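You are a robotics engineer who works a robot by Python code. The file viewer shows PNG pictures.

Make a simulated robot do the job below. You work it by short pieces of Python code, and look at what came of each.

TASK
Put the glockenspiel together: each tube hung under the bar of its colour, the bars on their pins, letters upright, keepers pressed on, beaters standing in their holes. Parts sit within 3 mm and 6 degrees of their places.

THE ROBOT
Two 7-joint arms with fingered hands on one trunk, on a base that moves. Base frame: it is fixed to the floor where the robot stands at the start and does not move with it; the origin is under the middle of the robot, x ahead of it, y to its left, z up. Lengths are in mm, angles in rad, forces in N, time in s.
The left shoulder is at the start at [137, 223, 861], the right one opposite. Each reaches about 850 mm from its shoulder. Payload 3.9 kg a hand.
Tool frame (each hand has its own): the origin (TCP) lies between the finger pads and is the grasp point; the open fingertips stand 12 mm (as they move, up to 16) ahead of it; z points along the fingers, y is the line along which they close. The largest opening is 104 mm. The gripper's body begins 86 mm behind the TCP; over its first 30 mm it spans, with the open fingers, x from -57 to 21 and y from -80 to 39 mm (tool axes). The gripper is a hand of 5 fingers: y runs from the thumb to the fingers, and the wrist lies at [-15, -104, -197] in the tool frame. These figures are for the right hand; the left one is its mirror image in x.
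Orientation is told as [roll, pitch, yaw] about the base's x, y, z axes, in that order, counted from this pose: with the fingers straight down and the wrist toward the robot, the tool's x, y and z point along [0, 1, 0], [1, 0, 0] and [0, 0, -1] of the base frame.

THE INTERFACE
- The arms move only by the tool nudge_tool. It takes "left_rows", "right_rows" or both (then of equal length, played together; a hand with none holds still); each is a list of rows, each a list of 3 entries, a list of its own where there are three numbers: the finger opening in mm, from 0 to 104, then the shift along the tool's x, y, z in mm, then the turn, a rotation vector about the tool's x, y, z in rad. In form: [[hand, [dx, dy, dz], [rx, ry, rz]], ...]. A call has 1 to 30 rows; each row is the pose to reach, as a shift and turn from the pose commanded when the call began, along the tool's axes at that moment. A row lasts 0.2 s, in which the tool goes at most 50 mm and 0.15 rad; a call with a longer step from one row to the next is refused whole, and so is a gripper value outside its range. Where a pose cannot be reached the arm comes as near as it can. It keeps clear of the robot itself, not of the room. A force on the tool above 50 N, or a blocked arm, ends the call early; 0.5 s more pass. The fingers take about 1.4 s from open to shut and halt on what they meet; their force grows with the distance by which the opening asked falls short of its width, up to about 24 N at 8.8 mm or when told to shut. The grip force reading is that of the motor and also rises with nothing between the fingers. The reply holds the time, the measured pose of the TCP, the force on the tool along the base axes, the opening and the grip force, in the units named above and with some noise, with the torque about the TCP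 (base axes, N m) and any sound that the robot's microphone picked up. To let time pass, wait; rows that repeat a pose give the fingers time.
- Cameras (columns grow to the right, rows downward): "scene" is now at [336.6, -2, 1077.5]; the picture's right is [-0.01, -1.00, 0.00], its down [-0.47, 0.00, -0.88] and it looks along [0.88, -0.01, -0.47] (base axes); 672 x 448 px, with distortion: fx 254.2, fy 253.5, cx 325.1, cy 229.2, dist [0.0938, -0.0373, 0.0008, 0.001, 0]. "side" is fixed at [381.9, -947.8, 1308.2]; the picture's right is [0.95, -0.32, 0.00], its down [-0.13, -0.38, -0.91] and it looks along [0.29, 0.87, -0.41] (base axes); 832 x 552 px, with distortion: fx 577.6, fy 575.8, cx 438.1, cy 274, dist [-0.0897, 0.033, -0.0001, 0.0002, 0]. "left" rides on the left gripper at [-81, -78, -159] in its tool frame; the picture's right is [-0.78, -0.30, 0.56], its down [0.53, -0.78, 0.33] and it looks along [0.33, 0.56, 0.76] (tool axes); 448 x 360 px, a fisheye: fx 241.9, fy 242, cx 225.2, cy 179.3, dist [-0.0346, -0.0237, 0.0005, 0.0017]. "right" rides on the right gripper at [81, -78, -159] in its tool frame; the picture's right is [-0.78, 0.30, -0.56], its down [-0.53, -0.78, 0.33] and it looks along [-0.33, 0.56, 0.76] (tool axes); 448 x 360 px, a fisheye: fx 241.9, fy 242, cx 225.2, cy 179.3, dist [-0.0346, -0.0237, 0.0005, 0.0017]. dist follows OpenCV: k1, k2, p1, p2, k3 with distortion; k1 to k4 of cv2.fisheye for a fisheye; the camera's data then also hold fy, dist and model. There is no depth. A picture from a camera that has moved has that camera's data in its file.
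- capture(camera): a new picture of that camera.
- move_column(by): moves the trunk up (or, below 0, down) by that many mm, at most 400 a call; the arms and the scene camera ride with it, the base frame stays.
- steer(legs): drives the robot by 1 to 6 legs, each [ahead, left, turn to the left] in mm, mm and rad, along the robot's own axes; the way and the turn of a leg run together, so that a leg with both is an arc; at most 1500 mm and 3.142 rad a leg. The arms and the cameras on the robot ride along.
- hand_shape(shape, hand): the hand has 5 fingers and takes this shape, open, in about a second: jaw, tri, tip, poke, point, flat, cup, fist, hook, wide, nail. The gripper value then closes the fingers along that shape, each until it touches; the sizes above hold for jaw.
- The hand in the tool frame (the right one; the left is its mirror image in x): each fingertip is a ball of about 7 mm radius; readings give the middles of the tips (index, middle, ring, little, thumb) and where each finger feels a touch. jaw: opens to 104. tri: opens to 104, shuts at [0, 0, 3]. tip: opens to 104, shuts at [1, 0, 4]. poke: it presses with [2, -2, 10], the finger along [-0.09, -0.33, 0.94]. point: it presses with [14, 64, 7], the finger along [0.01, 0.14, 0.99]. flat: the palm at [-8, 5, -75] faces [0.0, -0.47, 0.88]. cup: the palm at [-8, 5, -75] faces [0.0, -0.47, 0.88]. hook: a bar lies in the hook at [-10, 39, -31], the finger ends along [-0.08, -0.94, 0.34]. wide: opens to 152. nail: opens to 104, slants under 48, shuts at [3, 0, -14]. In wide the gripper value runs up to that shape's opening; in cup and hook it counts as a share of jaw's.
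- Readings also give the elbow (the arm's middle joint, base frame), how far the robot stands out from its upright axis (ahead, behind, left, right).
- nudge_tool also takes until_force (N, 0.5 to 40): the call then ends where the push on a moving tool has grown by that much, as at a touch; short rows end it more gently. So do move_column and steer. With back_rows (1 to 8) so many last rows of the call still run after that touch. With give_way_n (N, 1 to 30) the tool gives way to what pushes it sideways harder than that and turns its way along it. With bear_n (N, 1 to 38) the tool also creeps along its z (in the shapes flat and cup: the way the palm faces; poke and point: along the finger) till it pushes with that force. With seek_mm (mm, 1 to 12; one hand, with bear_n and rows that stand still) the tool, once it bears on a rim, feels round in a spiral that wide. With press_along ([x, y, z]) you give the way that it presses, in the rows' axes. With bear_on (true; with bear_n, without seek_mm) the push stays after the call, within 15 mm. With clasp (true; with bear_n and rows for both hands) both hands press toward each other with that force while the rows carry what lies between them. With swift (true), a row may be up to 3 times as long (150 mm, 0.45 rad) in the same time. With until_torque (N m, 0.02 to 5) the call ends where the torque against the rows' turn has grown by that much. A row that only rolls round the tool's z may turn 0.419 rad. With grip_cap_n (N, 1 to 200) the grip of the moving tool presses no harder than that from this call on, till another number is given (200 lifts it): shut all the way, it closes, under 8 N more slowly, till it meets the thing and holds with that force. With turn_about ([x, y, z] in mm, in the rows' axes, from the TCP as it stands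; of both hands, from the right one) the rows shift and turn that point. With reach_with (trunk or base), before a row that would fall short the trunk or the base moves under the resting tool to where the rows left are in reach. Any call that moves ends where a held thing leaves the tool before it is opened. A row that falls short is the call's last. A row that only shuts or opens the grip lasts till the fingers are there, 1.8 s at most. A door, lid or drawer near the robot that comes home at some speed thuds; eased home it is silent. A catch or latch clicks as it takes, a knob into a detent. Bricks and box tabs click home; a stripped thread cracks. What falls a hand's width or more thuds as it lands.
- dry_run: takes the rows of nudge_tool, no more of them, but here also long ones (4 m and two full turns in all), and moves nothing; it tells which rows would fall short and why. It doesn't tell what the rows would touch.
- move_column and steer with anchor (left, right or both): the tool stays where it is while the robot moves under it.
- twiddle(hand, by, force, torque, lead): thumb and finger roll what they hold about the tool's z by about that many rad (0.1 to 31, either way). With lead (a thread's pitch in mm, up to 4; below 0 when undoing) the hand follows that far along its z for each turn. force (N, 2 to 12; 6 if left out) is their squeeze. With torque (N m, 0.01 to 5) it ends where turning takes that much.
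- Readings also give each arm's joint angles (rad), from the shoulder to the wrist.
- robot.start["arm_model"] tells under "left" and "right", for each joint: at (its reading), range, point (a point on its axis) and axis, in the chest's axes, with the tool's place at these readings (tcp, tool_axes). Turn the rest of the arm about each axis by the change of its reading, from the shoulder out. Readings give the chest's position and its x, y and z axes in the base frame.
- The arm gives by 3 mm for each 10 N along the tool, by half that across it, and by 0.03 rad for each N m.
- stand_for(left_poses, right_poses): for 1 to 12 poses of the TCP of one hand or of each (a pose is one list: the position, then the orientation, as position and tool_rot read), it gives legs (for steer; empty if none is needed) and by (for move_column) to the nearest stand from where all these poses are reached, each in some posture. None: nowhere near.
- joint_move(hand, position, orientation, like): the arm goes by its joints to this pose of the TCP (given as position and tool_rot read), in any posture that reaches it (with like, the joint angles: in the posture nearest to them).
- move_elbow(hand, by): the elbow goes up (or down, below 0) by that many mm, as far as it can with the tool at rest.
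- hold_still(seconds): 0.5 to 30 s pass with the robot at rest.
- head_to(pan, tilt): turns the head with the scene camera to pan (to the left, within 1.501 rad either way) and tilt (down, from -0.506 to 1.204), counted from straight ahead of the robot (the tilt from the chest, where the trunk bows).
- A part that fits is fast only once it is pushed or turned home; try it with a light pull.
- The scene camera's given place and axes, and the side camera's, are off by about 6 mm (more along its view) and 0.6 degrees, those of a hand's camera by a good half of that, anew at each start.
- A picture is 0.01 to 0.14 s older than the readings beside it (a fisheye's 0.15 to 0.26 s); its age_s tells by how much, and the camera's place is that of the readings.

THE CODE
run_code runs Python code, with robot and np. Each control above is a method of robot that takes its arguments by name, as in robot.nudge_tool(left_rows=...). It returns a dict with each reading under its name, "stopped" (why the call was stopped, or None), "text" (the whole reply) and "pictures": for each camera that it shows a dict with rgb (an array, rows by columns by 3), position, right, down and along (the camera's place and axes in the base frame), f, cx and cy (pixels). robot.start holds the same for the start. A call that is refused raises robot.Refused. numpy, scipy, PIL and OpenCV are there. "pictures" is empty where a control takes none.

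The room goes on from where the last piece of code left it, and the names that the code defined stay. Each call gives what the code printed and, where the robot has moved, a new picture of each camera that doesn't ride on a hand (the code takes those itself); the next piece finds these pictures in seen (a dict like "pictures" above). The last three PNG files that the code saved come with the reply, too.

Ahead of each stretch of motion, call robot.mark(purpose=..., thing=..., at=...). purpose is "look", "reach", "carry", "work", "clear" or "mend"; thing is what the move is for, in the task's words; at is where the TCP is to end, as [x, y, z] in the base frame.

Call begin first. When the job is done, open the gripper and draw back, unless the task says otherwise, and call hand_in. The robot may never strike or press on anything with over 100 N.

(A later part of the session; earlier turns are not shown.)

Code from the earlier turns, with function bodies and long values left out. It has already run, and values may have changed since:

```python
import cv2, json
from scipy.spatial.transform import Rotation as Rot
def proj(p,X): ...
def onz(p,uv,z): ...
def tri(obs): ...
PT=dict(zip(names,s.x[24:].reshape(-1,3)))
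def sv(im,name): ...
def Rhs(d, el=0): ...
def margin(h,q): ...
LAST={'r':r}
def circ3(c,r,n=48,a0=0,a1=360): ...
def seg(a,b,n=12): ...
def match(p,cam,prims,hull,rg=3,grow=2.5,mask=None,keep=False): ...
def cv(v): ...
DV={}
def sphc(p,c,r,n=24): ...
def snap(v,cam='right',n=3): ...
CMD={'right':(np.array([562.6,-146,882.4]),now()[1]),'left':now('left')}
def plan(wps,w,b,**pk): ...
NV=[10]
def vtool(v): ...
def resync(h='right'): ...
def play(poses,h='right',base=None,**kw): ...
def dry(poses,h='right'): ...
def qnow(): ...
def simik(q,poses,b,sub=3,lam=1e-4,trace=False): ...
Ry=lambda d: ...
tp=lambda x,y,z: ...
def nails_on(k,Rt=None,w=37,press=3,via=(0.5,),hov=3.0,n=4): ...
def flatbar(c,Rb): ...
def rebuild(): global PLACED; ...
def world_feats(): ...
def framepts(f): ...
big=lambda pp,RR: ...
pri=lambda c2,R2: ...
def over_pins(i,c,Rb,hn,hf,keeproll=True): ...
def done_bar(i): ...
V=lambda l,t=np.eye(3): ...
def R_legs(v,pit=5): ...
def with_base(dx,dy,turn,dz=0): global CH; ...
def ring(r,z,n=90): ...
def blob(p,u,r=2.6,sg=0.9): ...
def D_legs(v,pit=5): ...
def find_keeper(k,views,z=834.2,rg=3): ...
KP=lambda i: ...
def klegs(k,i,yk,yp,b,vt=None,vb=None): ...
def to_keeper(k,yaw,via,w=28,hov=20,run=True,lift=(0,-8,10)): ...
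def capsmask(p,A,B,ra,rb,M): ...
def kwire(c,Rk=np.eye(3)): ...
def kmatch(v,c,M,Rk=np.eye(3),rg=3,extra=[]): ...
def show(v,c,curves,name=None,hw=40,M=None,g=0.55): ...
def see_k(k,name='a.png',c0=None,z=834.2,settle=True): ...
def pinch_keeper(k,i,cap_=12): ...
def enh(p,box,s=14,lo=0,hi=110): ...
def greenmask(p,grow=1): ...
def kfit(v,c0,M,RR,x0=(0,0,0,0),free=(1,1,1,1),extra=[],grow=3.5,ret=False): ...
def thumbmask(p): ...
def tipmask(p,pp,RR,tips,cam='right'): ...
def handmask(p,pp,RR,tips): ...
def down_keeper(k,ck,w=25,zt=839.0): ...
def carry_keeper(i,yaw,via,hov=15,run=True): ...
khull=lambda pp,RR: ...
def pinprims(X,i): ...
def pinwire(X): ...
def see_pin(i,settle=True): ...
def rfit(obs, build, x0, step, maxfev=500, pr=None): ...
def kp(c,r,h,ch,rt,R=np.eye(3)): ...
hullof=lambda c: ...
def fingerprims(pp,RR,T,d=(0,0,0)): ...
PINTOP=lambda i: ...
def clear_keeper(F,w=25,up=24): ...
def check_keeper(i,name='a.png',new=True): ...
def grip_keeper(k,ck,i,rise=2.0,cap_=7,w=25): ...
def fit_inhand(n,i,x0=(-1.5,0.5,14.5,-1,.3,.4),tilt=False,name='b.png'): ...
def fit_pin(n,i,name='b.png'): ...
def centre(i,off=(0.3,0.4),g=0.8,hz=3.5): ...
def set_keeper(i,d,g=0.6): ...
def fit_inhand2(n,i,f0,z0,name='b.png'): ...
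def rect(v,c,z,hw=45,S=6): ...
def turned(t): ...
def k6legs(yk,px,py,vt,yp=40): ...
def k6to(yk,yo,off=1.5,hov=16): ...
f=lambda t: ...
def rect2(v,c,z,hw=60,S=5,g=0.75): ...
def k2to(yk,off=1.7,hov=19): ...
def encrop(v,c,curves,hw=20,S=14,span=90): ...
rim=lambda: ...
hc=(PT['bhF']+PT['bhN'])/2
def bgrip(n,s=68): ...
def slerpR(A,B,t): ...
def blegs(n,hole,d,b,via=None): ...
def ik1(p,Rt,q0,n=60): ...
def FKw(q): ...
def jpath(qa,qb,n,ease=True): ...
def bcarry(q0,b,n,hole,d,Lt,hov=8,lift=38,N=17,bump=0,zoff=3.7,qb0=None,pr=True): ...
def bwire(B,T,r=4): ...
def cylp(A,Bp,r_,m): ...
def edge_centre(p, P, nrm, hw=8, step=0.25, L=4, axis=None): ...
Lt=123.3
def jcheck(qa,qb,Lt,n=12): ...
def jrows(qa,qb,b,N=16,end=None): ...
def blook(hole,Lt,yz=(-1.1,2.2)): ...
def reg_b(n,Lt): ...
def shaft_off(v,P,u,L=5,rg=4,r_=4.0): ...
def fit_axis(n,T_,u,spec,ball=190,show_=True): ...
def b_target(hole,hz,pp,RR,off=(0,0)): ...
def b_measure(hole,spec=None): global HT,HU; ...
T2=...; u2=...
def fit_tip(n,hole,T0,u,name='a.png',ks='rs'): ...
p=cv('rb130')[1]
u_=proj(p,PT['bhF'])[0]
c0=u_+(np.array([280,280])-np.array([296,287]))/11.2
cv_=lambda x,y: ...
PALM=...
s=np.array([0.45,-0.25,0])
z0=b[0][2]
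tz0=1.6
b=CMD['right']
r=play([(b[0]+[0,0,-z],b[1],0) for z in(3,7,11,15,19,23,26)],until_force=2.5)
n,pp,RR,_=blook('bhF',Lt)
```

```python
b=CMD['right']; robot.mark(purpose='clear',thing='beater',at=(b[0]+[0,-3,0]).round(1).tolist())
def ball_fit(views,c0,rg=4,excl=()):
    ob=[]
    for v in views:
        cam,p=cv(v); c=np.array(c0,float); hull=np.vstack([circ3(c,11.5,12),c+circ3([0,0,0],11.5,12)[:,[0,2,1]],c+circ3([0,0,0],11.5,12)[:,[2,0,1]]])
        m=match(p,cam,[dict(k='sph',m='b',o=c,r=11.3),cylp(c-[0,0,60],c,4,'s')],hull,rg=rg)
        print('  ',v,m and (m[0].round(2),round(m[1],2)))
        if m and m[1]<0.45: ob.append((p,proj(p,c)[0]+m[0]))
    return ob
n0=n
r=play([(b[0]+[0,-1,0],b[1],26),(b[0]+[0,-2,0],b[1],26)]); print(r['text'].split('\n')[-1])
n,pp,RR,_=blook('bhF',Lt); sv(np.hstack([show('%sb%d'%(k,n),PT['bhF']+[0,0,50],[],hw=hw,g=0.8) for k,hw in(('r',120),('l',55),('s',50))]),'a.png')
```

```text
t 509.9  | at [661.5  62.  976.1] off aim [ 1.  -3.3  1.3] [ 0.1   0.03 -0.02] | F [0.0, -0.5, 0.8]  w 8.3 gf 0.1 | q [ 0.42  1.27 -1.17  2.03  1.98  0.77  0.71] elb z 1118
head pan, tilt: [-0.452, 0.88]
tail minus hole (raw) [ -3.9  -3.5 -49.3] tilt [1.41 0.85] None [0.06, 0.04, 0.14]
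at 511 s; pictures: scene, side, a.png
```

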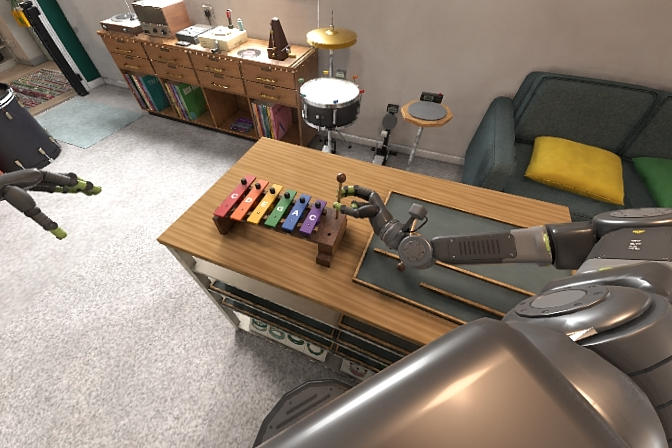

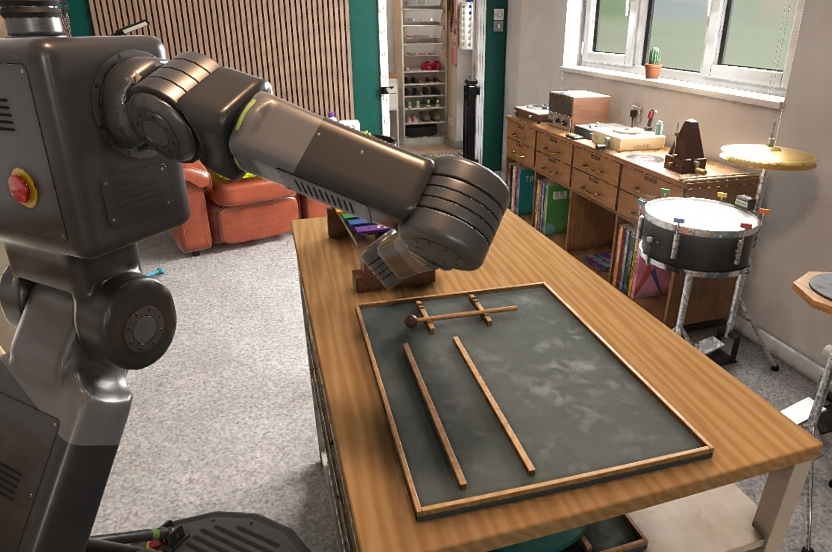

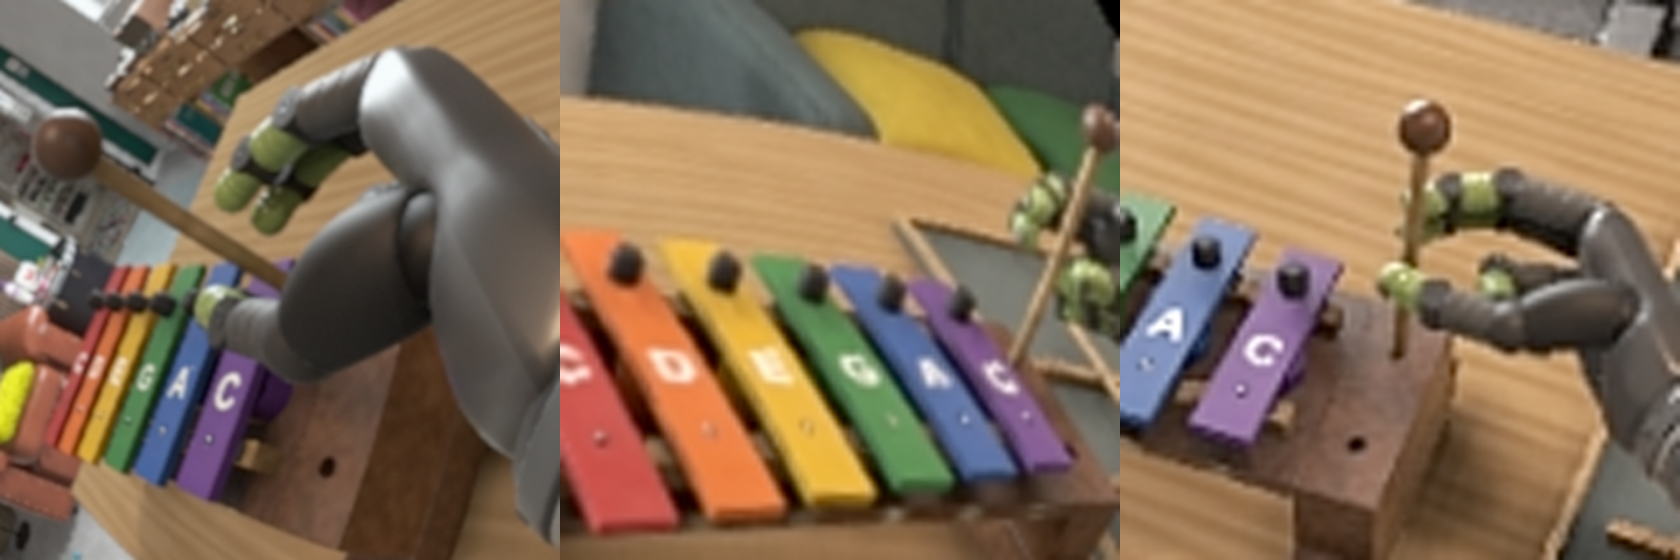

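```python
reg_b(n,80); c0=PT['bhF']+[0,-3,140]
ob=ball_fit(['rb%d'%n,'lb%d'%n,'sb%d'%n],c0); Bc=tri(ob)[0]; print('ball',Bc.round(1),'minus hole',(Bc-PT['bhF']).round(1))
T_=PT['bhF'].copy(); u=(Bc-T_)/np.linalg.norm(Bc-T_)
T2,u2=fit_axis(n,T_,u,{'r':(85,95,105,115),'l':(15,25,35,50,100,115),'s':(12,20,55,65,105,115)})
sv(np.hstack([show('%sb%d'%(k,n),Bc,sphc(Bc,11.3,cv('%sb%d'%(k,n))[1]) if 0 else [circ3(Bc,11.3,12),Bc+circ3([0,0,0],11.3,12)[:,[0,2,1]],Bc+circ3([0,0,0],11.3,12)[:,[2,0,1]]],hw=hw,g=0.8) for k,hw in(('r',30),('l',14),('s',14))]),'a.png')
```

```text
lb132 left 24 feats, med 0.15 px shift [ 0.2 -0.1  0.1] [ 0.   -0.06  0.11]
sb132 scene 24 feats, med 0.18 px shift [-3.6  1.   1. ] [0.13 0.3  0.03]
rb132 right 19 feats, med 0.16 px shift [ 1.1 -2.9  2.1] [-0.08  0.33 -0.02]
   rb132 (array([-1.17, -3.64]), np.float64(0.32))
   lb132 None
   sb132 (array([ 1.57, -0.54]), np.float64(0.15))
ball [ 662.    59.7 1044.7] minus hole [  0.4  -6.6 142.4]
rb132 w [ 0.93 -0.37 -0.02] 85:+1.3(0.01,110) 95:+1.3(0.01,107) 105:+1.3(0.01,88) 115:+1.6(0.12,40)
lb132 w [-0.8  -0.6  -0.03] 15:+0.2(0.06,13) 25:+0.1(0.08,29) 35:+0.0(0.08,39) 50:+0.1(0.07,76) 100:-3.9(0.07,25) 115:-0.7(0.04,87)
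sb132 w [ 0.23 -0.97 -0.05] 12:+2.8(0.03,97) 20:+2.5(0.05,72) 55:+4.0(0.30,8) 65:-0.8(0.03,93) 105:+2.5(0.06,54) 115:+2.6(0.08,17)
tip [663.16  64.13 902.25] +- [0.57 0.48] tilt deg [-0.29 -2.59] res rms 1.72
at 511 s; pictures: a.png
```

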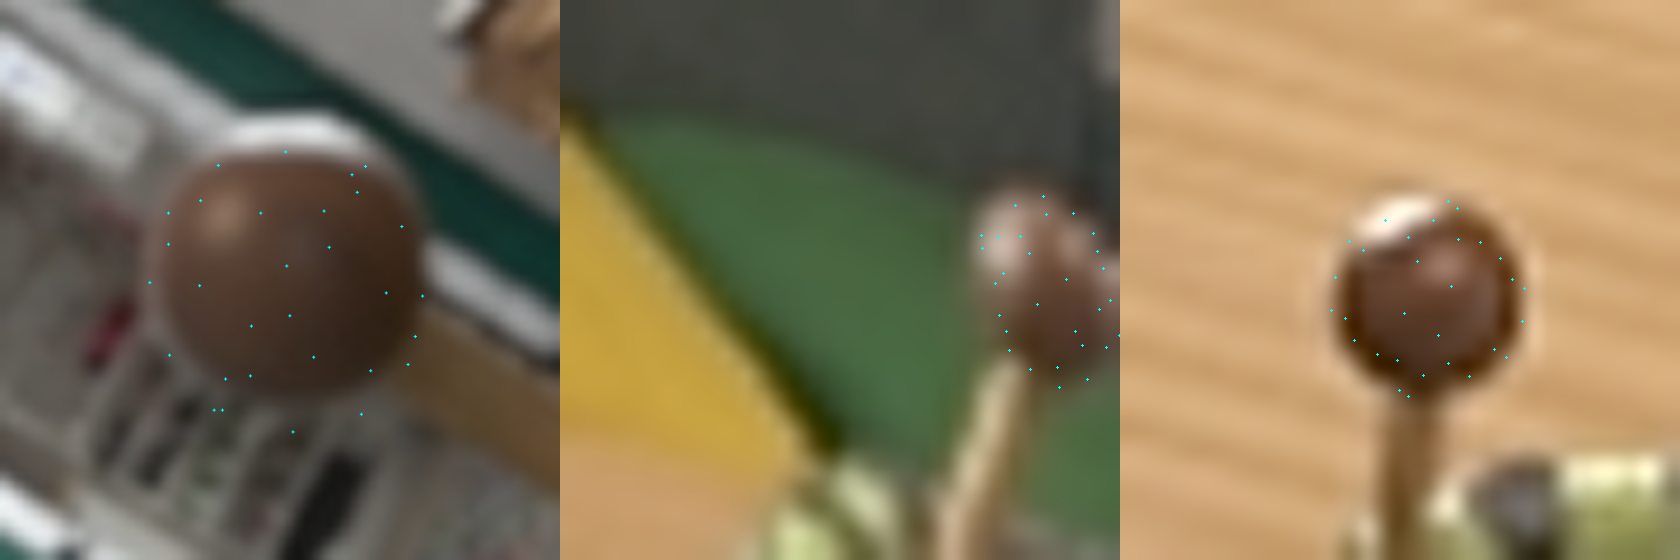

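```python
r=LAST['r']; CH=(np.array(r['chest position']),np.array(r['chest axes']).T); resync(); b=CMD['right']; q0=qnow()
STAND=[(PT['bhF']+[0,-1,0],np.array([662.,59.7,1044.7]))]
HANDP=np.array([[9,19,4],[-9,19,4],[0,-20,3],[9,33,-14],[-9,33,-14],[9,42,-35],[-9,42,-35],[-27,35,-30],[-44,30,-35],[0,-35,-25],[0,-48,-55],[10,30,-80],[-45,30,-80],[10,-60,-95],[81,-78,-159]],float)
def segd(P,A,B_): u=B_-A; t=np.clip((P-A)@u/(u@u),0,1); return np.linalg.norm(P-A-t[:,None]*u,axis=1)
def clear_of(ps,pts): return np.array([min(min((segd(p[0]+pts@p[1].T,A,B_)-4).min(),(np.linalg.norm(p[0]+pts@p[1].T-B_,axis=1)-11.3).min()) for A,B_ in STAND) for p in ps])
g,Rg,Lt2=bgrip(2,s=67); g=g+[0,0,4.2]
back=[(b[0]-b[1][:,2]*s+[0,0,s*0.25],b[1],26) for s in(8,26,50)]; qa=simik(q0,back,b)
qb=ik1(g+[0,0,50],Rg,np.r_[qa[0]+.3,1.55,qa[2]-.2,1.95,1.7,-0.5,-0.5]); print(qa.round(2),qb.round(2))
pj,t=jrows(qa,qb,back[-1],N=15); ps=back+[(p[0],p[1],26) for p in pj[:-1]]+[(g+[0,0,45],Rg,26),(g+[0,0,30],Rg,26),(g+[0,0,22],Rg,26)]
Q=simik(q0,ps,b,trace=True); cl=clear_of(ps,HANDP)-9
for p,q,c_ in zip(ps,Q,cl): print(p[0].round(),'low',(p[0]+HANDP@p[1].T)[:,2].min().round(),'clear',c_.round(),q.round(2))
print(np.max([(np.linalg.norm(p[0]-o[0]),Rot.from_matrix(p[1]@o[1].T).magnitude()) for p,o in zip(ps,[b]+ps)],0),dry(ps))
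```

```text
[ 0.36  1.43 -1.18  2.08  1.86  0.81  0.88] [ 0.78  1.7  -1.28  1.96  1.95 -0.52 -0.75]
[662.  54. 978.] low 933.0 clear 6.0 [ 0.41  1.29 -1.17  2.03  1.96  0.77  0.73]
[664.  36. 983.] low 938.0 clear 16.0 [ 0.39  1.35 -1.17  2.05  1.92  0.79  0.8 ]
[666.  12. 989.] low 944.0 clear 36.0 [ 0.36  1.43 -1.18  2.08  1.86  0.81  0.88]
[665.  14. 984.] low 943.0 clear 34.0 [ 0.37  1.44 -1.18  2.07  1.87  0.77  0.83]
[664.  15. 974.] low 940.0 clear 30.0 [ 0.39  1.45 -1.18  2.07  1.87  0.69  0.73]
[663.  15. 963.] low 936.0 clear 28.0 [ 0.41  1.47 -1.18  2.06  1.88  0.59  0.61]
[662.  11. 951.] low 933.0 clear 29.0 [ 0.43  1.49 -1.17  2.05  1.88  0.49  0.49]
[662.   5. 940.] low 931.0 clear 32.0 [ 0.45  1.51 -1.17  2.04  1.89  0.39  0.37]
[663.  -3. 930.] low 923.0 clear 38.0 [ 0.47  1.53 -1.16  2.03  1.9   0.29  0.25]
[664. -14. 921.] low 913.0 clear 48.0 [ 0.49  1.55 -1.15  2.02  1.9   0.2   0.13]
[665. -26. 913.] low 905.0 clear 59.0 [ 0.5   1.57 -1.14  2.01  1.9   0.1   0.02]
[666. -41. 907.] low 899.0 clear 71.0 [ 0.51  1.6  -1.13  2.01  1.83  0.   -0.02]
[668. -57. 901.] low 894.0 clear 83.0 [ 0.57  1.62 -1.16  2.    1.92 -0.09 -0.23]
[670. -74. 898.] low 891.0 clear 95.0 [ 0.59  1.64 -1.16  1.99  1.94 -0.19 -0.37]
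[672. -92. 896.] low 890.0 clear 108.0 [ 0.61  1.66 -1.16  1.98  1.95 -0.29 -0.49]
[ 674. -111.  896.] low 891.0 clear 123.0 [ 0.62  1.68 -1.15  1.97  1.96 -0.38 -0.61]
[ 676. -126.  896.] low 893.0 clear 136.0 [ 0.63  1.7  -1.15  1.97  1.97 -0.45 -0.71]
[ 676. -135.  892.] low 888.0 clear 144.0 [ 0.63  1.7  -1.15  1.95  1.97 -0.49 -0.77]
[ 676. -135.  877.] low 873.0 clear 145.0 [ 0.62  1.67 -1.17  1.93  1.97 -0.46 -0.79]
[ 676. -135.  869.] low 865.0 clear 145.0 [ 0.61  1.66 -1.18  1.92  1.97 -0.44 -0.8 ]
[24.81  0.16] every row is in reach
at 511 s; pictures: scene, side
```

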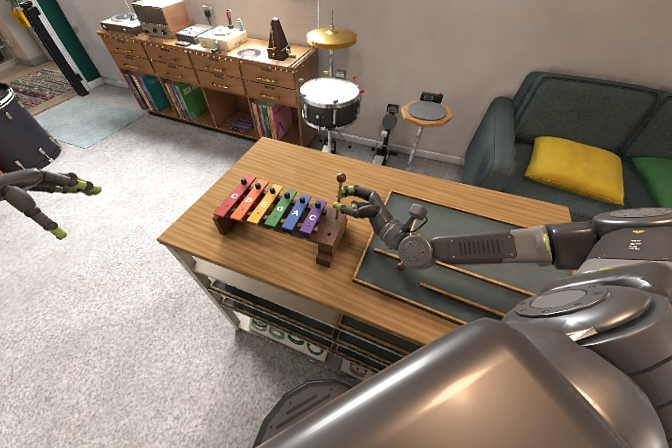

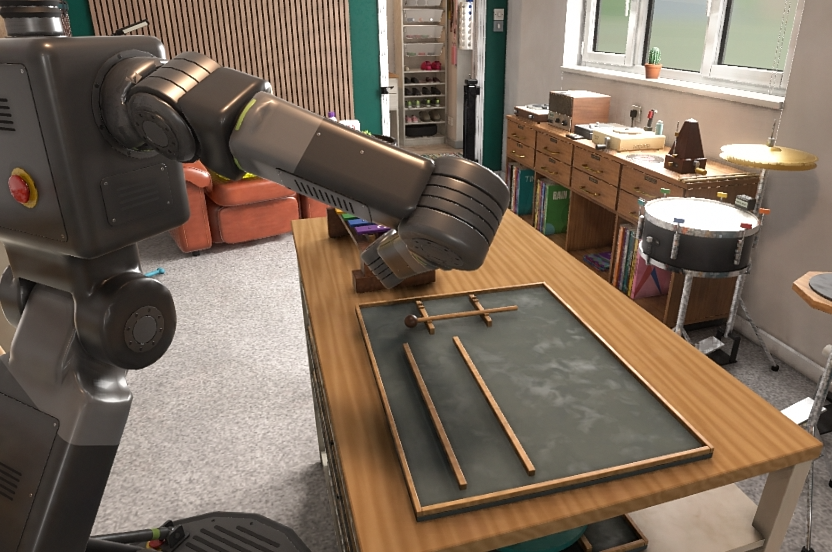

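```python
qb=ik1(g+[0,0,50],Rg,Q[-3]); pj,t=jrows(qa,qb,back[-1],N=17); ps=back+[(p[0],p[1],26) for p in pj[:-1]]+[(g+[0,0,45],Rg,26),(g+[0,0,30],Rg,26),(g+[0,0,22],Rg,26)]
Q=simik(q0,ps,b,trace=True); print(Q[-1].round(2),np.abs(np.diff(Q,axis=0)).max().round(2),(clear_of(ps,HANDP)-9).round()); mx=np.max([(np.linalg.norm(p[0]-o[0]),Rot.from_matrix(p[1]@o[1].T).magnitude()) for p,o in zip(ps,[b]+ps)],0); d=dry(ps); print(mx,d); assert d.startswith('every') and mx[1]<0.149 and Q[-1][5]<0
robot.mark(purpose='reach',thing='beater',at=g.round(1).tolist()); r=play(ps)
LAST['r']=robot.hold_still(seconds=0.5); NV[0]+=1; v='r%d'%NV[0]; snap(v); DV[v]=np.zeros(6); cam,p=cv(v); pp,RR=vtool(v); print(pp.round(1),LAST['r']['right_position'])
B,T=PT['b2'],PT['t2']; u=(T-B)/np.linalg.norm(T-B); nr=np.cross([0,0,1.],u); o=[]
for s in(20,45,60,178):
    P=B+u*s; w_=np.cross(P-p['position'],u); w_/=np.linalg.norm(w_); w_*=np.sign(w_@nr); e=edge_centre(p,P,w_,hw=10,axis=u); o.append('%d: %.1f (w %.1f)'%(s,(e[0]+e[1])/2/(w_@nr),e[1]-e[0]))
m=match(p,cam,[dict(k='sph',m='b',o=B,r=11.3),cylp(B,T,4,'s')],np.vstack([circ3(B,12,12),circ3(B+[0,0,7],9,12)]),rg=5); print(o,'ball',(onz(p,proj(p,B)[0]+m[0],B[2])[0]-B).round(1))
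show(v,g,bwire(B,T),'a.png',hw=130); snap('d203','side'); snap('s203','scene'); snap('l203','left')
cur=[circ3(PT['bhF'],4.7,10),circ3(PT['bhN'],4.7,10)]; sv(np.hstack([show('d201',hc+[0,0,0],cur,hw=45,g=0.7),show('d203',hc+[0,0,0],cur,hw=45,g=0.7),show('s203',hc+[0,0,50],cur,hw=45,g=0.7)]),'b.png')
```

```text
[ 0.61  1.66 -1.18  1.92  1.97 -0.44 -0.8 ] 0.17 [  6.  16.  36.  34.  32.  30.  30.  33.  37.  43.  51.  61.  72.  82.  92. 102. 113. 126. 137. 144. 145. 145.]
[24.81  0.14] every row is in reach
t 516.1  | at [ 675.8 -134.2  870.1] off aim [-0.7  0.8  0.8] [ 0.06  0.33 -0.1 ] | F [0.5, 0.6, 0.2]  w 25.4 gf 0.0 | q [ 0.76  1.67 -1.31  1.94  1.95 -0.46 -0.78] elb z 1230
[ 676.  -133.2  868.8] [675.4, -134.9, 871.5]
['20: 0.6 (w 8.0)', '45: 0.8 (w 7.8)', '60: 0.7 (w 7.9)', '178: 0.5 (w 7.8)'] ball [0.5 0.8 0. ]
at 517 s; pictures: scene, side, a.png, b.png
```

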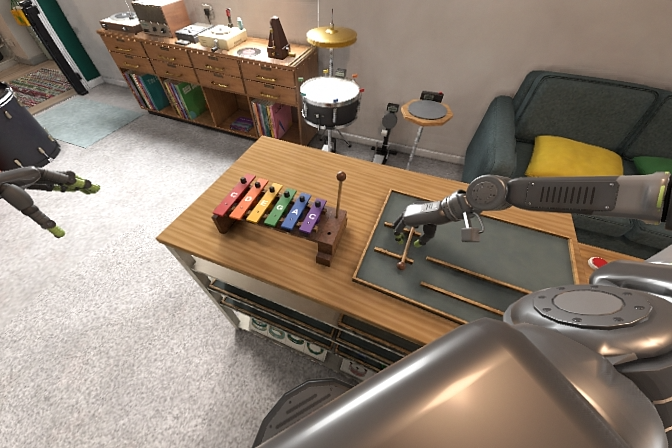

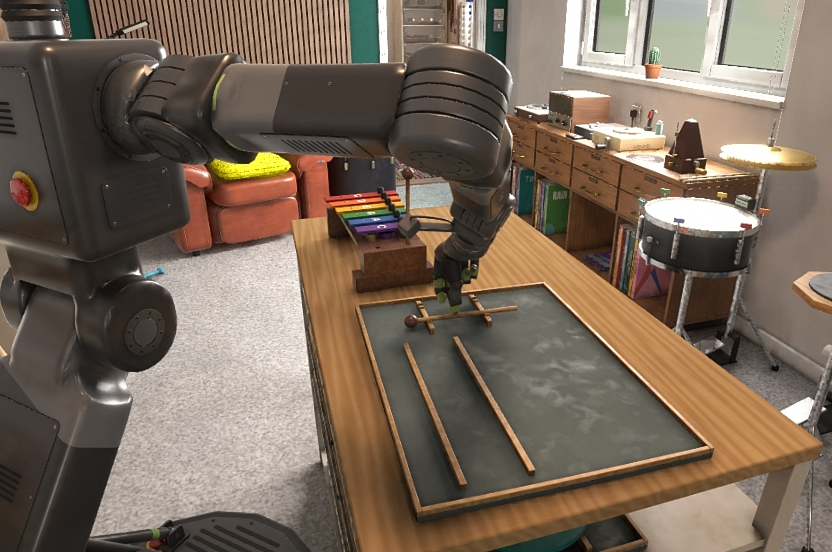

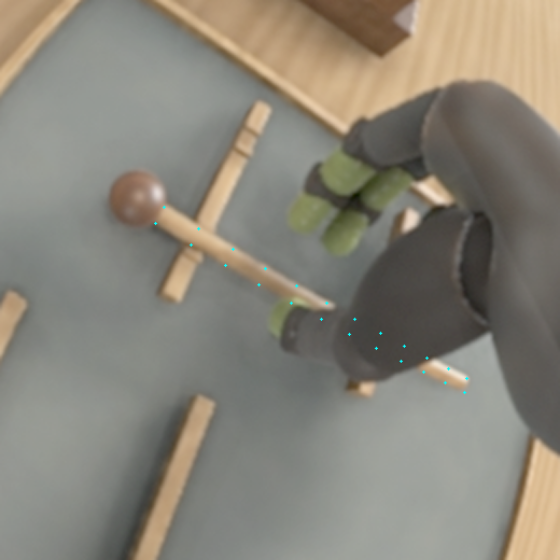

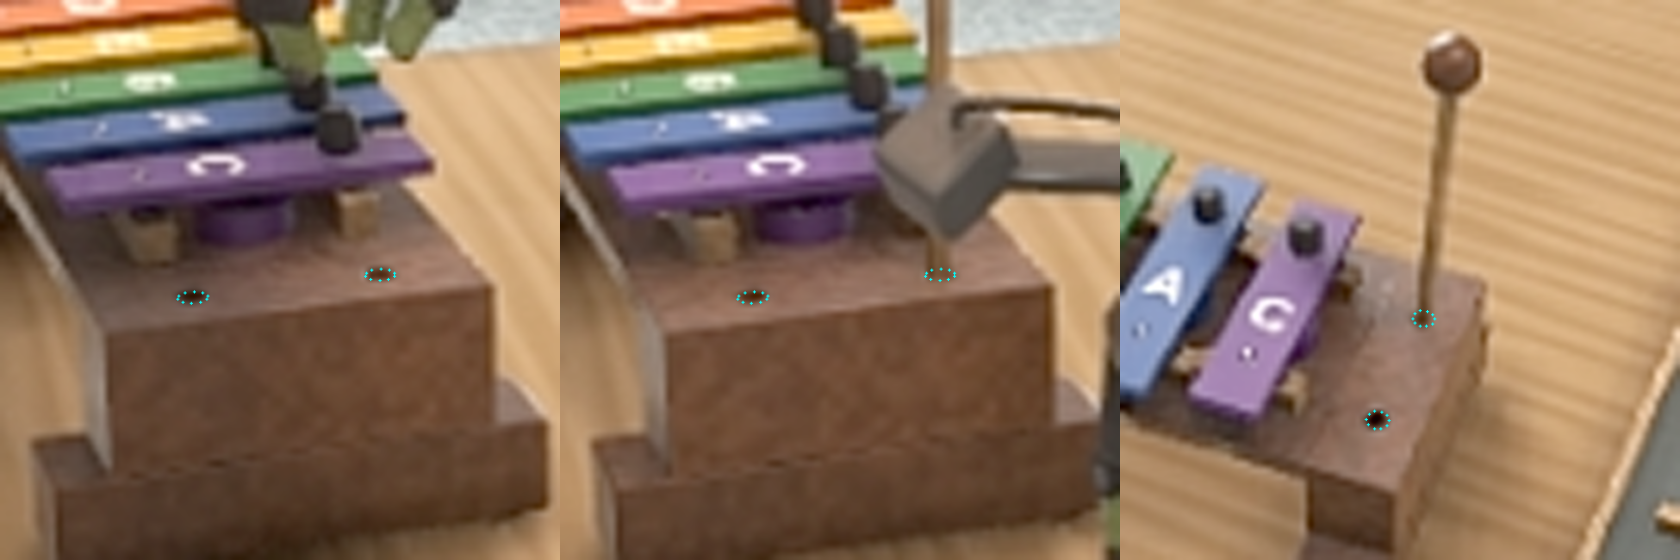

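```python
resync(); b=CMD['right']; print(b[0]); a=b[0].copy(); a[2]=847.9; H=b[0][2]-a[2]
r=play([(a+[0,0,H*t],b[1],26) for t in(0.7,0.3,0.08,0)])
r=play([(a,b[1],0)]*3,grip_cap_n=10); print(r['right_fingertips'])
t=r.get('right_touch'); assert t and all(t[j] is not None for j in(0,1,4)),'contacts'
resync(); b=CMD['right']; q0=qnow(); Lt=189.6-(b[0][0]-610.1); print('Lt',Lt)
def beater_pts(Lt): return np.array([[x,-1,3] for x in np.linspace(-Lt,189.6-Lt,14)])
for d_ in(80,88,95):
    Rh=Rhs(d_); a=PT['bhN']+[0,0,Lt]-Rh@[0,-1.1,3]
    lift=[(b[0]+[0,0,z],b[1],0) for z in(5,20,48,75,92)]; qa=simik(q0,lift,b); qb=ik1(a+[0,0,34],Rh,np.r_[qa[0]-.2,qa[1]-.2,qa[2],2.3,2.2,0.9,0.55])
    for it in range(2):
        pj,t=jrows(qa,qb,lift[-1],N=17); ps=lift+pj[:-1]+[(a+[0,0,30],Rh,0),(a+[0,0,20],Rh,0),(a+[0,0,12],Rh,0)]; Q=simik(q0,ps,b,trace=True)
        if Q[-1][5]>0: qb=ik1(a+[0,0,34],Rh,Q[-3])
    Q2=simik(Q[-1],[(a-[0,0,50],Rh,0),(a-[0,0,38]-Rh[:,2]*50,Rh,0)],ps[-1],trace=True,sub=6); mg=np.array([margin('right',q) for q in np.vstack([Q,Q2])])
    tails=np.array([p[0]+p[1]@[-Lt,-1,3] for p in ps]); over=tails[(tails[:,1]>15)&(tails[:,0]<710)]
    print(d_,'margin %.2f j%d'%(mg.min(),mg.min(0).argmin()+1),'jstep %.2f'%np.abs(np.diff(Q,axis=0)).max(),Q[-1].round(2),Q2.round(2)[-1],'hand clear',(clear_of(ps+[(a-[0,0,50],Rh)],HANDP)-9).min().round(),'beater clear',(clear_of(ps,beater_pts(Lt))-6).min().round(),'tail low',over[:-3,2].min().round())
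```

```text
[ 675.68 -134.06  870.15]
t 517.8  | at [ 677.3 -135.1  846.7] off aim [ 1.6 -1.  -1.2] [ 0.04 -0.05  0.03] | F [-0.2, 0.7, 0.1]  w 25.4 gf 0.1 | q [ 0.73  1.64 -1.34  1.9   1.97 -0.42 -0.83] elb z 1218
t 519.5  | at [ 677.3 -135.2  847.1] off aim [ 1.7 -1.2 -0.8] [ 0.05 -0.08  0.02] | F [0.6, 0.8, 1.4] [-0.04, -0.27, 0.26] w 1.4 gf 10.0 | q [ 0.73  1.64 -1.34  1.9   1.97 -0.42 -0.83] elb z 1218
    ['right_touch: [[7.7, 3.9, 3.9], [-8.4, 3.9, 4.1], -, -, [0.0, -2.4, 4.3]]']
[[8.0, 8.1, 4.1], [-8.3, 8.8, 4.0], [-24.9, -7.1, -59.2], [-36.1, -8.7, -66.1], [-0.6, -9.0, 2.8]]
Lt 122.37159310125409
80 margin 0.09 j4 jstep 0.13 [ 0.51  1.16 -1.28  2.38  2.29  1.3   0.2 ] [ 0.36  1.24 -1.37  2.31  2.05  1.32  0.41] hand clear -3.0 beater clear 1.0 tail low 928.0
88 margin 0.12 j4 jstep 0.11 [ 0.56  1.27 -1.33  2.35  2.24  1.1   0.33] [ 0.42  1.34 -1.41  2.26  1.98  1.15  0.57] hand clear -3.0 beater clear 15.0 tail low 919.0
95 margin 0.16 j4 jstep 0.10 [ 0.6   1.34 -1.35  2.31  2.16  0.93  0.47] [ 0.47  1.4  -1.42  2.21  1.87  0.99  0.73] hand clear 0.0 beater clear 24.0 tail low 911.0
at 520 s; pictures: scene, side
```

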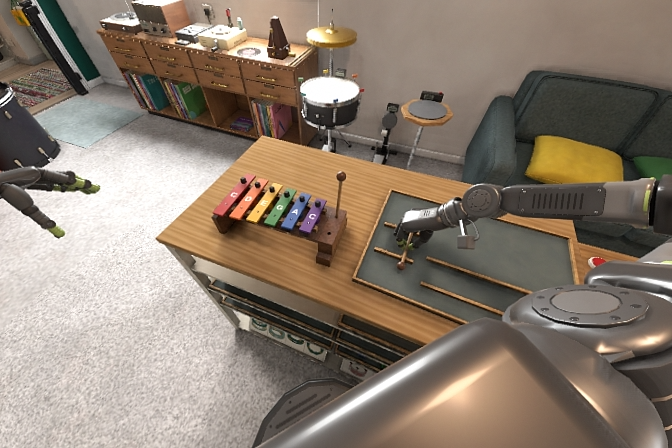

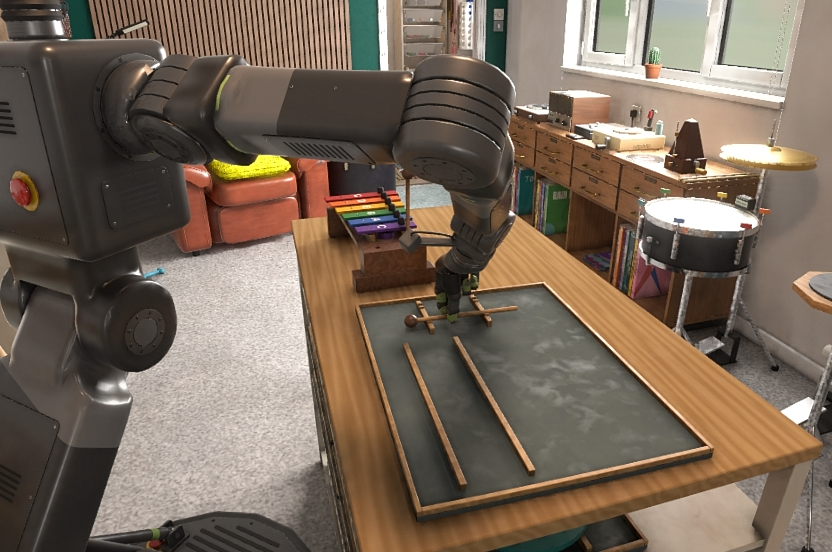

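```python
HANDC=np.array([[9,8,4],[-9,8,4],[0,-11,3],[9,25,-14],[-9,25,-14],[9,39,-38],[-9,39,-38],[9,37,-60],[-27,35,-30],[-44,30,-35],[0,-28,-25],[0,-45,-55],[10,30,-80],[-45,30,-80],[10,-60,-95],[81,-78,-159]],float)
def plan2(P1,d1,d_,lz=92,N=17,pr=False):
    Rh=Rhs(d_); a=PT['bhN']+[0,0,Lt]-Rh@[0,0.5,4]; R1=Rhs(d1); P1=np.array(P1,float)
    lift=[(b[0]+[0,0,z],b[1],0) for z in(5,20,48,0.82*lz,lz)]; qa=simik(q0,lift,b); qb=ik1(P1,R1,np.r_[qa[0]-.2,qa[1]-.1,qa[2],2.2,2.0,0.9,0.7])
    for it in range(2):
        pj,t=jrows(qa,qb,lift[-1],N=N); tail=plan([(a+[0,-8,27],Rh),(a+[0,0,12],Rh)],0,pj[-1],step=30,blend=20); ps=lift+pj+tail; Q=simik(q0,ps,b,trace=True)
        if Q[-1][5]>0: qb=ik1(P1,R1,Q[len(lift)+N-1])
    Q2=simik(Q[-1],[(a-[0,0,50],Rh,0),(a-[0,0,38]-Rh[:,2]*50,Rh,0)],ps[-1],trace=True,sub=6); mg=np.array([margin('right',q) for q in np.vstack([Q,Q2])])
    tails=np.array([p[0]+p[1]@[-Lt,0,4] for p in ps]); over=tails[(tails[:,1]>10)&(tails[:,0]<715)]; mx=np.max([(np.linalg.norm(p[0]-o[0]),Rot.from_matrix(p[1]@o[1].T).magnitude()) for p,o in zip(ps,[b]+ps)],0)
    print(P1,d1,d_,'rows',len(ps),mx.round(3),'margin %.2f j%d'%(mg.min(),mg.min(0).argmin()+1),'jstep %.2f'%np.abs(np.diff(Q,axis=0)).max(),Q[-1].round(2),'hand clear',(clear_of(ps[:-2],HANDC)-10).min().round(),'at end',(clear_of([ps[-1],(a-[0,0,50],Rh)],HANDC)-10).round(),'beater clear',(clear_of(ps,beater_pts(Lt))-6).min().round(),'tail low',over[:-2,2].min().round() if len(over)>2 else '',tails[:,2].min().round())
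    if pr:
        for p,q,tl in zip(ps,Q,tails): print('  ',p[0].round(),tl.round(),q.round(2))
    return ps,Q,a,Rh
for P1,d1,d_ in(((615,0,1058),100,90),((610,10,1058),95,88),((600,20,1058),100,90),((600,0,1055),105,92)): plan2(P1,d1,d_)
```

```text
[ 615.    0. 1058.] 100 90 rows 27 [28.    0.14] margin 0.13 j4 jstep 0.17 [ 0.96  1.29 -1.77  2.34  2.22  1.15  0.45] hand clear 22.0 at end [17. 24.] beater clear 44.0 tail low 930.0 848.0
[ 610.   10. 1058.] 95 88 rows 27 [28.    0.14] margin 0.11 j4 jstep 0.12 [ 0.81  1.28 -1.61  2.35  2.24  1.17  0.39] hand clear 22.0 at end [17. 25.] beater clear 44.0 tail low 929.0 848.0
[ 600.   20. 1058.] 100 90 rows 26 [28.    0.14] margin 0.13 j4 jstep 0.16 [ 0.81  1.3  -1.6   2.34  2.22  1.11  0.42] hand clear 24.0 at end [17. 24.] beater clear 45.0 tail low 921.0 848.0
[ 600.    0. 1055.] 105 92 rows 27 [28.    0.14] margin 0.14 j4 jstep 0.19 [ 1.    1.31 -1.81  2.33  2.2   1.1   0.49] hand clear 22.0 at end [16. 24.] beater clear 45.0 tail low 929.0 848.0
at 520 s; pictures: none, as the robot has not moved
```

```python
ps,Q,a,Rh=plan2((608,12,1058),97,92,pr=True); d=dry(ps); print(d, '|', dry(ps+[(a-[0,0,50],Rh,0)])); assert d.startswith('every') and Q[-1][5]>0
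robot.mark(purpose='carry',thing='beater',at=(a-[0,0,49]).round(1).tolist()); r=play(ps)
HT,HU=np.array([-Lt,2.5,5.0]),np.array([1,-0.015,-0.008])
n,pp,RR,_=blook('bhN',Lt); reg_b(n,Lt); pp,RR=vtool('rb%d'%n); T_=pp+RR@HT; cur=[circ3(PT['bhN'],4.7,10),circ3(T_,4,8),seg(T_,T_+RR@HU*190)]
sv(np.hstack([show('%sb%d'%(k,n),T_+[0,0,z],cur,hw=hw,g=0.8) for k,hw,z in(('r',150,110),('l',55,70),('s',50,90))]),'a.png')
```

```text
[ 608.   12. 1058.] 97 92 rows 26 [28.    0.14] margin 0.13 j4 jstep 0.13 [ 0.84  1.32 -1.62  2.33  2.2   1.06  0.46] hand clear 24.0 at end [16. 24.] beater clear 45.0 tail low 930.0 848.0
   [ 677. -135.  852.] [ 799. -143.  848.] [ 0.73  1.62 -1.34  1.89  1.97 -0.43 -0.83]
   [ 677. -135.  867.] [ 799. -143.  863.] [ 0.75  1.65 -1.32  1.91  1.97 -0.46 -0.81]
   [ 677. -135.  895.] [ 799. -143.  891.] [ 0.78  1.7  -1.28  1.95  1.96 -0.51 -0.76]
   [ 677. -135.  923.] [ 799. -143.  918.] [ 0.81  1.74 -1.23  1.98  1.97 -0.58 -0.73]
   [ 677. -135.  939.] [ 799. -143.  935.] [ 0.82  1.76 -1.2   2.    1.98 -0.62 -0.71]
   [ 674. -127.  938.] [ 796. -139.  932.] [ 0.82  1.75 -1.21  2.01  1.98 -0.57 -0.67]
   [ 669. -112.  938.] [ 789. -131.  926.] [ 0.81  1.74 -1.22  2.03  1.98 -0.49 -0.6 ]
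   [662. -93. 939.] [ 780. -122.  920.] [ 0.8   1.73 -1.24  2.05  1.98 -0.4  -0.51]
   [655. -76. 941.] [ 769. -112.  914.] [ 0.79  1.72 -1.25  2.08  1.99 -0.3  -0.42]
   [648. -60. 945.] [ 757. -102.  908.] [ 0.77  1.71 -1.26  2.1   1.99 -0.2  -0.33]
   [641. -45. 950.] [744. -91. 903.] [ 0.75  1.69 -1.27  2.13  2.01 -0.1  -0.25]
   [635. -31. 957.] [731. -80. 899.] [ 0.76  1.68 -1.3   2.15  2.06 -0.01 -0.22]
   [629. -18. 965.] [717. -69. 897.] [ 0.86  1.67 -1.43  2.17  2.06  0.08 -0.12]
   [624.  -8. 974.] [702. -58. 895.] [ 0.9   1.65 -1.49  2.2   2.01  0.17  0.01]
   [619.   1. 985.] [688. -47. 896.] [ 0.9   1.64 -1.52  2.22  2.    0.27  0.12]
   [615.   8. 996.] [673. -35. 897.] [ 0.89  1.63 -1.54  2.25  2.    0.36  0.21]
   [ 612.   13. 1007.] [659. -24. 901.] [ 0.88  1.62 -1.56  2.27  2.    0.46  0.31]
   [ 610.   16. 1019.] [646. -14. 906.] [ 0.87  1.61 -1.58  2.29  2.    0.56  0.4 ]
   [ 608.   17. 1031.] [633.  -3. 913.] [ 0.86  1.59 -1.59  2.32  2.    0.66  0.5 ]
   [ 608.   16. 1043.] [621.   6. 922.] [ 0.85  1.58 -1.61  2.34  2.    0.76  0.59]
   [ 608.   14. 1053.] [612.  13. 930.] [ 0.84  1.57 -1.62  2.36  2.    0.84  0.66]
   [ 608.   12. 1058.] [607.  16. 936.] [ 0.83  1.57 -1.63  2.37  2.    0.88  0.71]
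   [ 607.   21. 1057.] [606.  25. 934.] [ 0.84  1.53 -1.62  2.38  2.06  0.91  0.64]
   [ 603.   41. 1054.] [603.  45. 931.] [ 0.85  1.43 -1.62  2.38  2.16  0.99  0.52]
   [ 601.   57. 1044.] [601.  61. 922.] [ 0.84  1.34 -1.62  2.36  2.21  1.06  0.45]
   [ 601.   62. 1037.] [601.  66. 914.] [ 0.84  1.32 -1.62  2.33  2.2   1.06  0.46]
every row is in reach | every row is in reach
t 525.3  | at [ 600.    64.  1037.6] off aim [-1.2  2.1  1. ] [ 0.25 -0.19 -0.2 ] | F [0.2, -0.3, 0.0]  w 2.9 gf 10.2 | q [ 0.51  1.31 -1.26  2.35  2.2   1.    0.39] elb z 1130
    ['right_touch: [[8.7, 4.7, 4.0], [-7.3, 3.0, 3.8], -, -, [0.4, -3.8, 3.1]]']
tail minus hole (raw) [-2.5  1.3 13.4] tilt [-0.16 -0.21] [[8.6, 4.4, 3.9], [-7.7, 2.9, 4.3], None, None, [0.1, -3.9, 3.6]] [0.12, 0.07, 0.13]
lb134 left 23 feats, med 0.16 px shift [ 0.1 -0.4 -0.2] [ 0.01 -0.05  0.05]
sb134 scene 21 feats, med 0.15 px shift [-1.6  0.8  1.4] [0.01 0.23 0.07]
rb134 right 8 feats, med 0.17 px shift [ 1.3 -1.3 -0.6] [-0.01 -0.01 -0.01]
Traceback (most recent call last):
  File "code263", line 5, in <module>
    sv(np.hstack([show('%sb%d'%(k,n),T_+[0,0,z],cur,hw=hw,g=0.8) for k,hw,z in(('r',150,110),('l',55,70),('s',50,90))]),'a.png')
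                  ~~~~^^^^^^^^^^^^^^^^^^^^^^^^^^^^^^^^^^^^^^^^^^
  File "code156", line 23, in show
    o=cv2.resize(over(p,None,(u[0]-hw,u[1]-hw,u[0]+hw,u[1]+hw),max(1,560//(2*hw)),curves,gamma=g,grid=0),(560,560))
                 ~~~~^^^^^^^^^^^^^^^^^^^^^^^^^^^^^^^^^^^^^^^^^^^^^^^^^^^^^^^^^^^^^^^^^^^^^^^^^^^^^^^^^^^
TypeError: 'numpy.ndarray' object is not callable
at 526 s; pictures: scene, side
```

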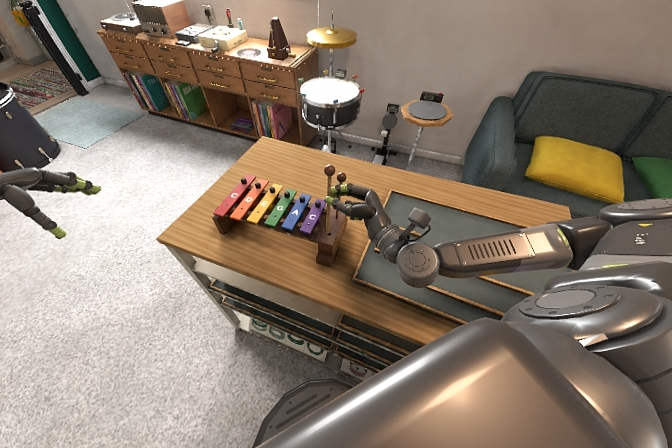

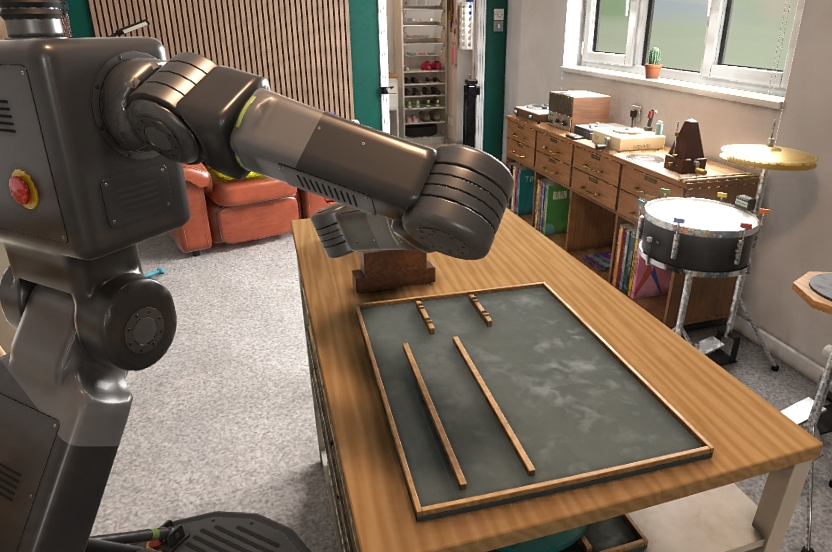

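```python
def show(v,c,curves,name=None,hw=30,M=None,g=0.8):
    cam,p=cv(v); u=proj(p,np.array(c,float))[0]; S=560/(2*hw); x0,y0=u[0]-hw,u[1]-hw
    A=np.array([[1/S,0,x0],[0,1/S,y0]]); im=cv2.warpAffine(np.ascontiguousarray(p['rgb']),A,(560,560),flags=cv2.INTER_CUBIC|cv2.WARP_INVERSE_MAP); im=(255*(im/255.)**g).astype(np.uint8)
    for cu in curves:
        for q in proj(p,np.array(cu)): cv2.circle(im,(int(round((q[0]-x0)*S)),int(round((q[1]-y0)*S))),1,(0,255,255),-1)
    if name: sv(im,name)
    return im
sv(np.hstack([show('%sb%d'%(k,n),T_+[0,0,z],cur,hw=hw,g=0.8) for k,hw,z in(('r',150,110),('l',55,70),('s',50,90))]),'a.png')
print(pp.round(2),(T_-PT['bhN']).round(2))
T2,u2=fit_axis(n,T_,RR@HU,{'r':(10,16,22,28,142,150,160),'l':(10,18,26,34,44,56,70,85,100),'s':(12,20,30,40,50,60,70,85,150,165)})
T2,u2=fit_axis(n,T2,u2,{'r':(10,16,22,28,142,150,160),'l':(10,18,26,34,44,56,70,85,100),'s':(12,20,30,40,50,60,70,85,150,165)})
print('minus hole',(T2-PT['bhN']).round(2),'tip in tool',(RR.T@(T2-pp)).round(2),'dir in tool',(RR.T@u2).round(3))
cur=[circ3(PT['bhN'],4.7,10),circ3(T2,4,8)]; c_=(T2+PT['bhN'])/2
sv(np.hstack([show('%sb%d'%(k,n),c_,cur,hw=hw,g=0.7) for k,hw in(('r',25),('l',14),('s',14))]),'b.png')
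```

```text
[ 601.11   63.34 1037.41] [ 2.24  2.99 12.81]
rb134 w [ 0.91 -0.42  0.01] 10:+1.8(0.01,9) 16:+1.8(0.01,1) 22:+2.2(0.01,10) 28:+2.4(0.01,12) 142:-0.2(0.01,78) 150:-0.4(0.03,62) 160:+1.2(0.26,40)
lb134 w [-0.84 -0.54 -0.02] 10:+2.8(0.07,52) 18:+2.3(0.05,79) 26:+1.5(0.09,5) 34:+1.5(0.04,37) 44:+0.9(0.02,64) 56:+1.9(0.00,37) 70:-3.6(0.02,4) 85:-3.4(0.02,31) 100:+4.0(0.00,52)
sb134 w [ 0.32 -0.95 -0.01] 12:-2.2(0.06,16) 20:-2.7(0.12,16) 30:-2.5(0.08,16) 40:-2.7(0.07,23) 50:-2.4(0.02,38) 60:-2.0(0.01,71) 70:-1.3(0.03,61) 85:+2.0(0.23,20) 150:-0.1(0.02,135) 165:-0.2(0.03,134)
tip [599.8   70.56 915.06] +- [0.49 0.35] tilt deg [ 0.62 -1.17] res rms 5.43
rb134 w [ 0.9  -0.43 -0.02] 10:-2.7(0.01,58) 16:-2.7(0.00,66) 22:-2.6(0.01,64) 28:-2.5(0.01,80) 142:+0.0(0.01,79) 150:-0.5(0.04,62) 160:+0.7(0.23,42)
lb134 w [-0.84 -0.54 -0.  ] 10:+4.0(0.14,22) 18:+4.0(0.08,26) 26:-0.5(0.09,30) 34:-0.3(0.03,22) 44:-0.9(0.02,60) 56:+4.0(0.00,21) 70:+1.1(0.08,2) 85:-3.6(0.02,18) 100:+4.0(0.00,53)
sb134 w [ 0.3  -0.95 -0.02] 12:+0.7(0.03,15) 20:+0.4(0.09,15) 30:+0.2(0.12,15) 40:-0.1(0.07,23) 50:-0.2(0.04,35) 60:-0.1(0.01,59) 70:+0.4(0.02,70) 85:-1.7(0.13,35) 150:+0.3(0.02,133) 165:-0.2(0.03,136)
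tip [599.92  70.65 915.06] +- [0.58 0.38] tilt deg [ 0.68 -1.12] res rms 3.57
minus hole [-1.66  4.76 12.81] tip in tool [-122.37   -1.34    6.9 ] dir in tool [ 1.    0.01 -0.02]
at 526 s; pictures: a.png, b.png
```

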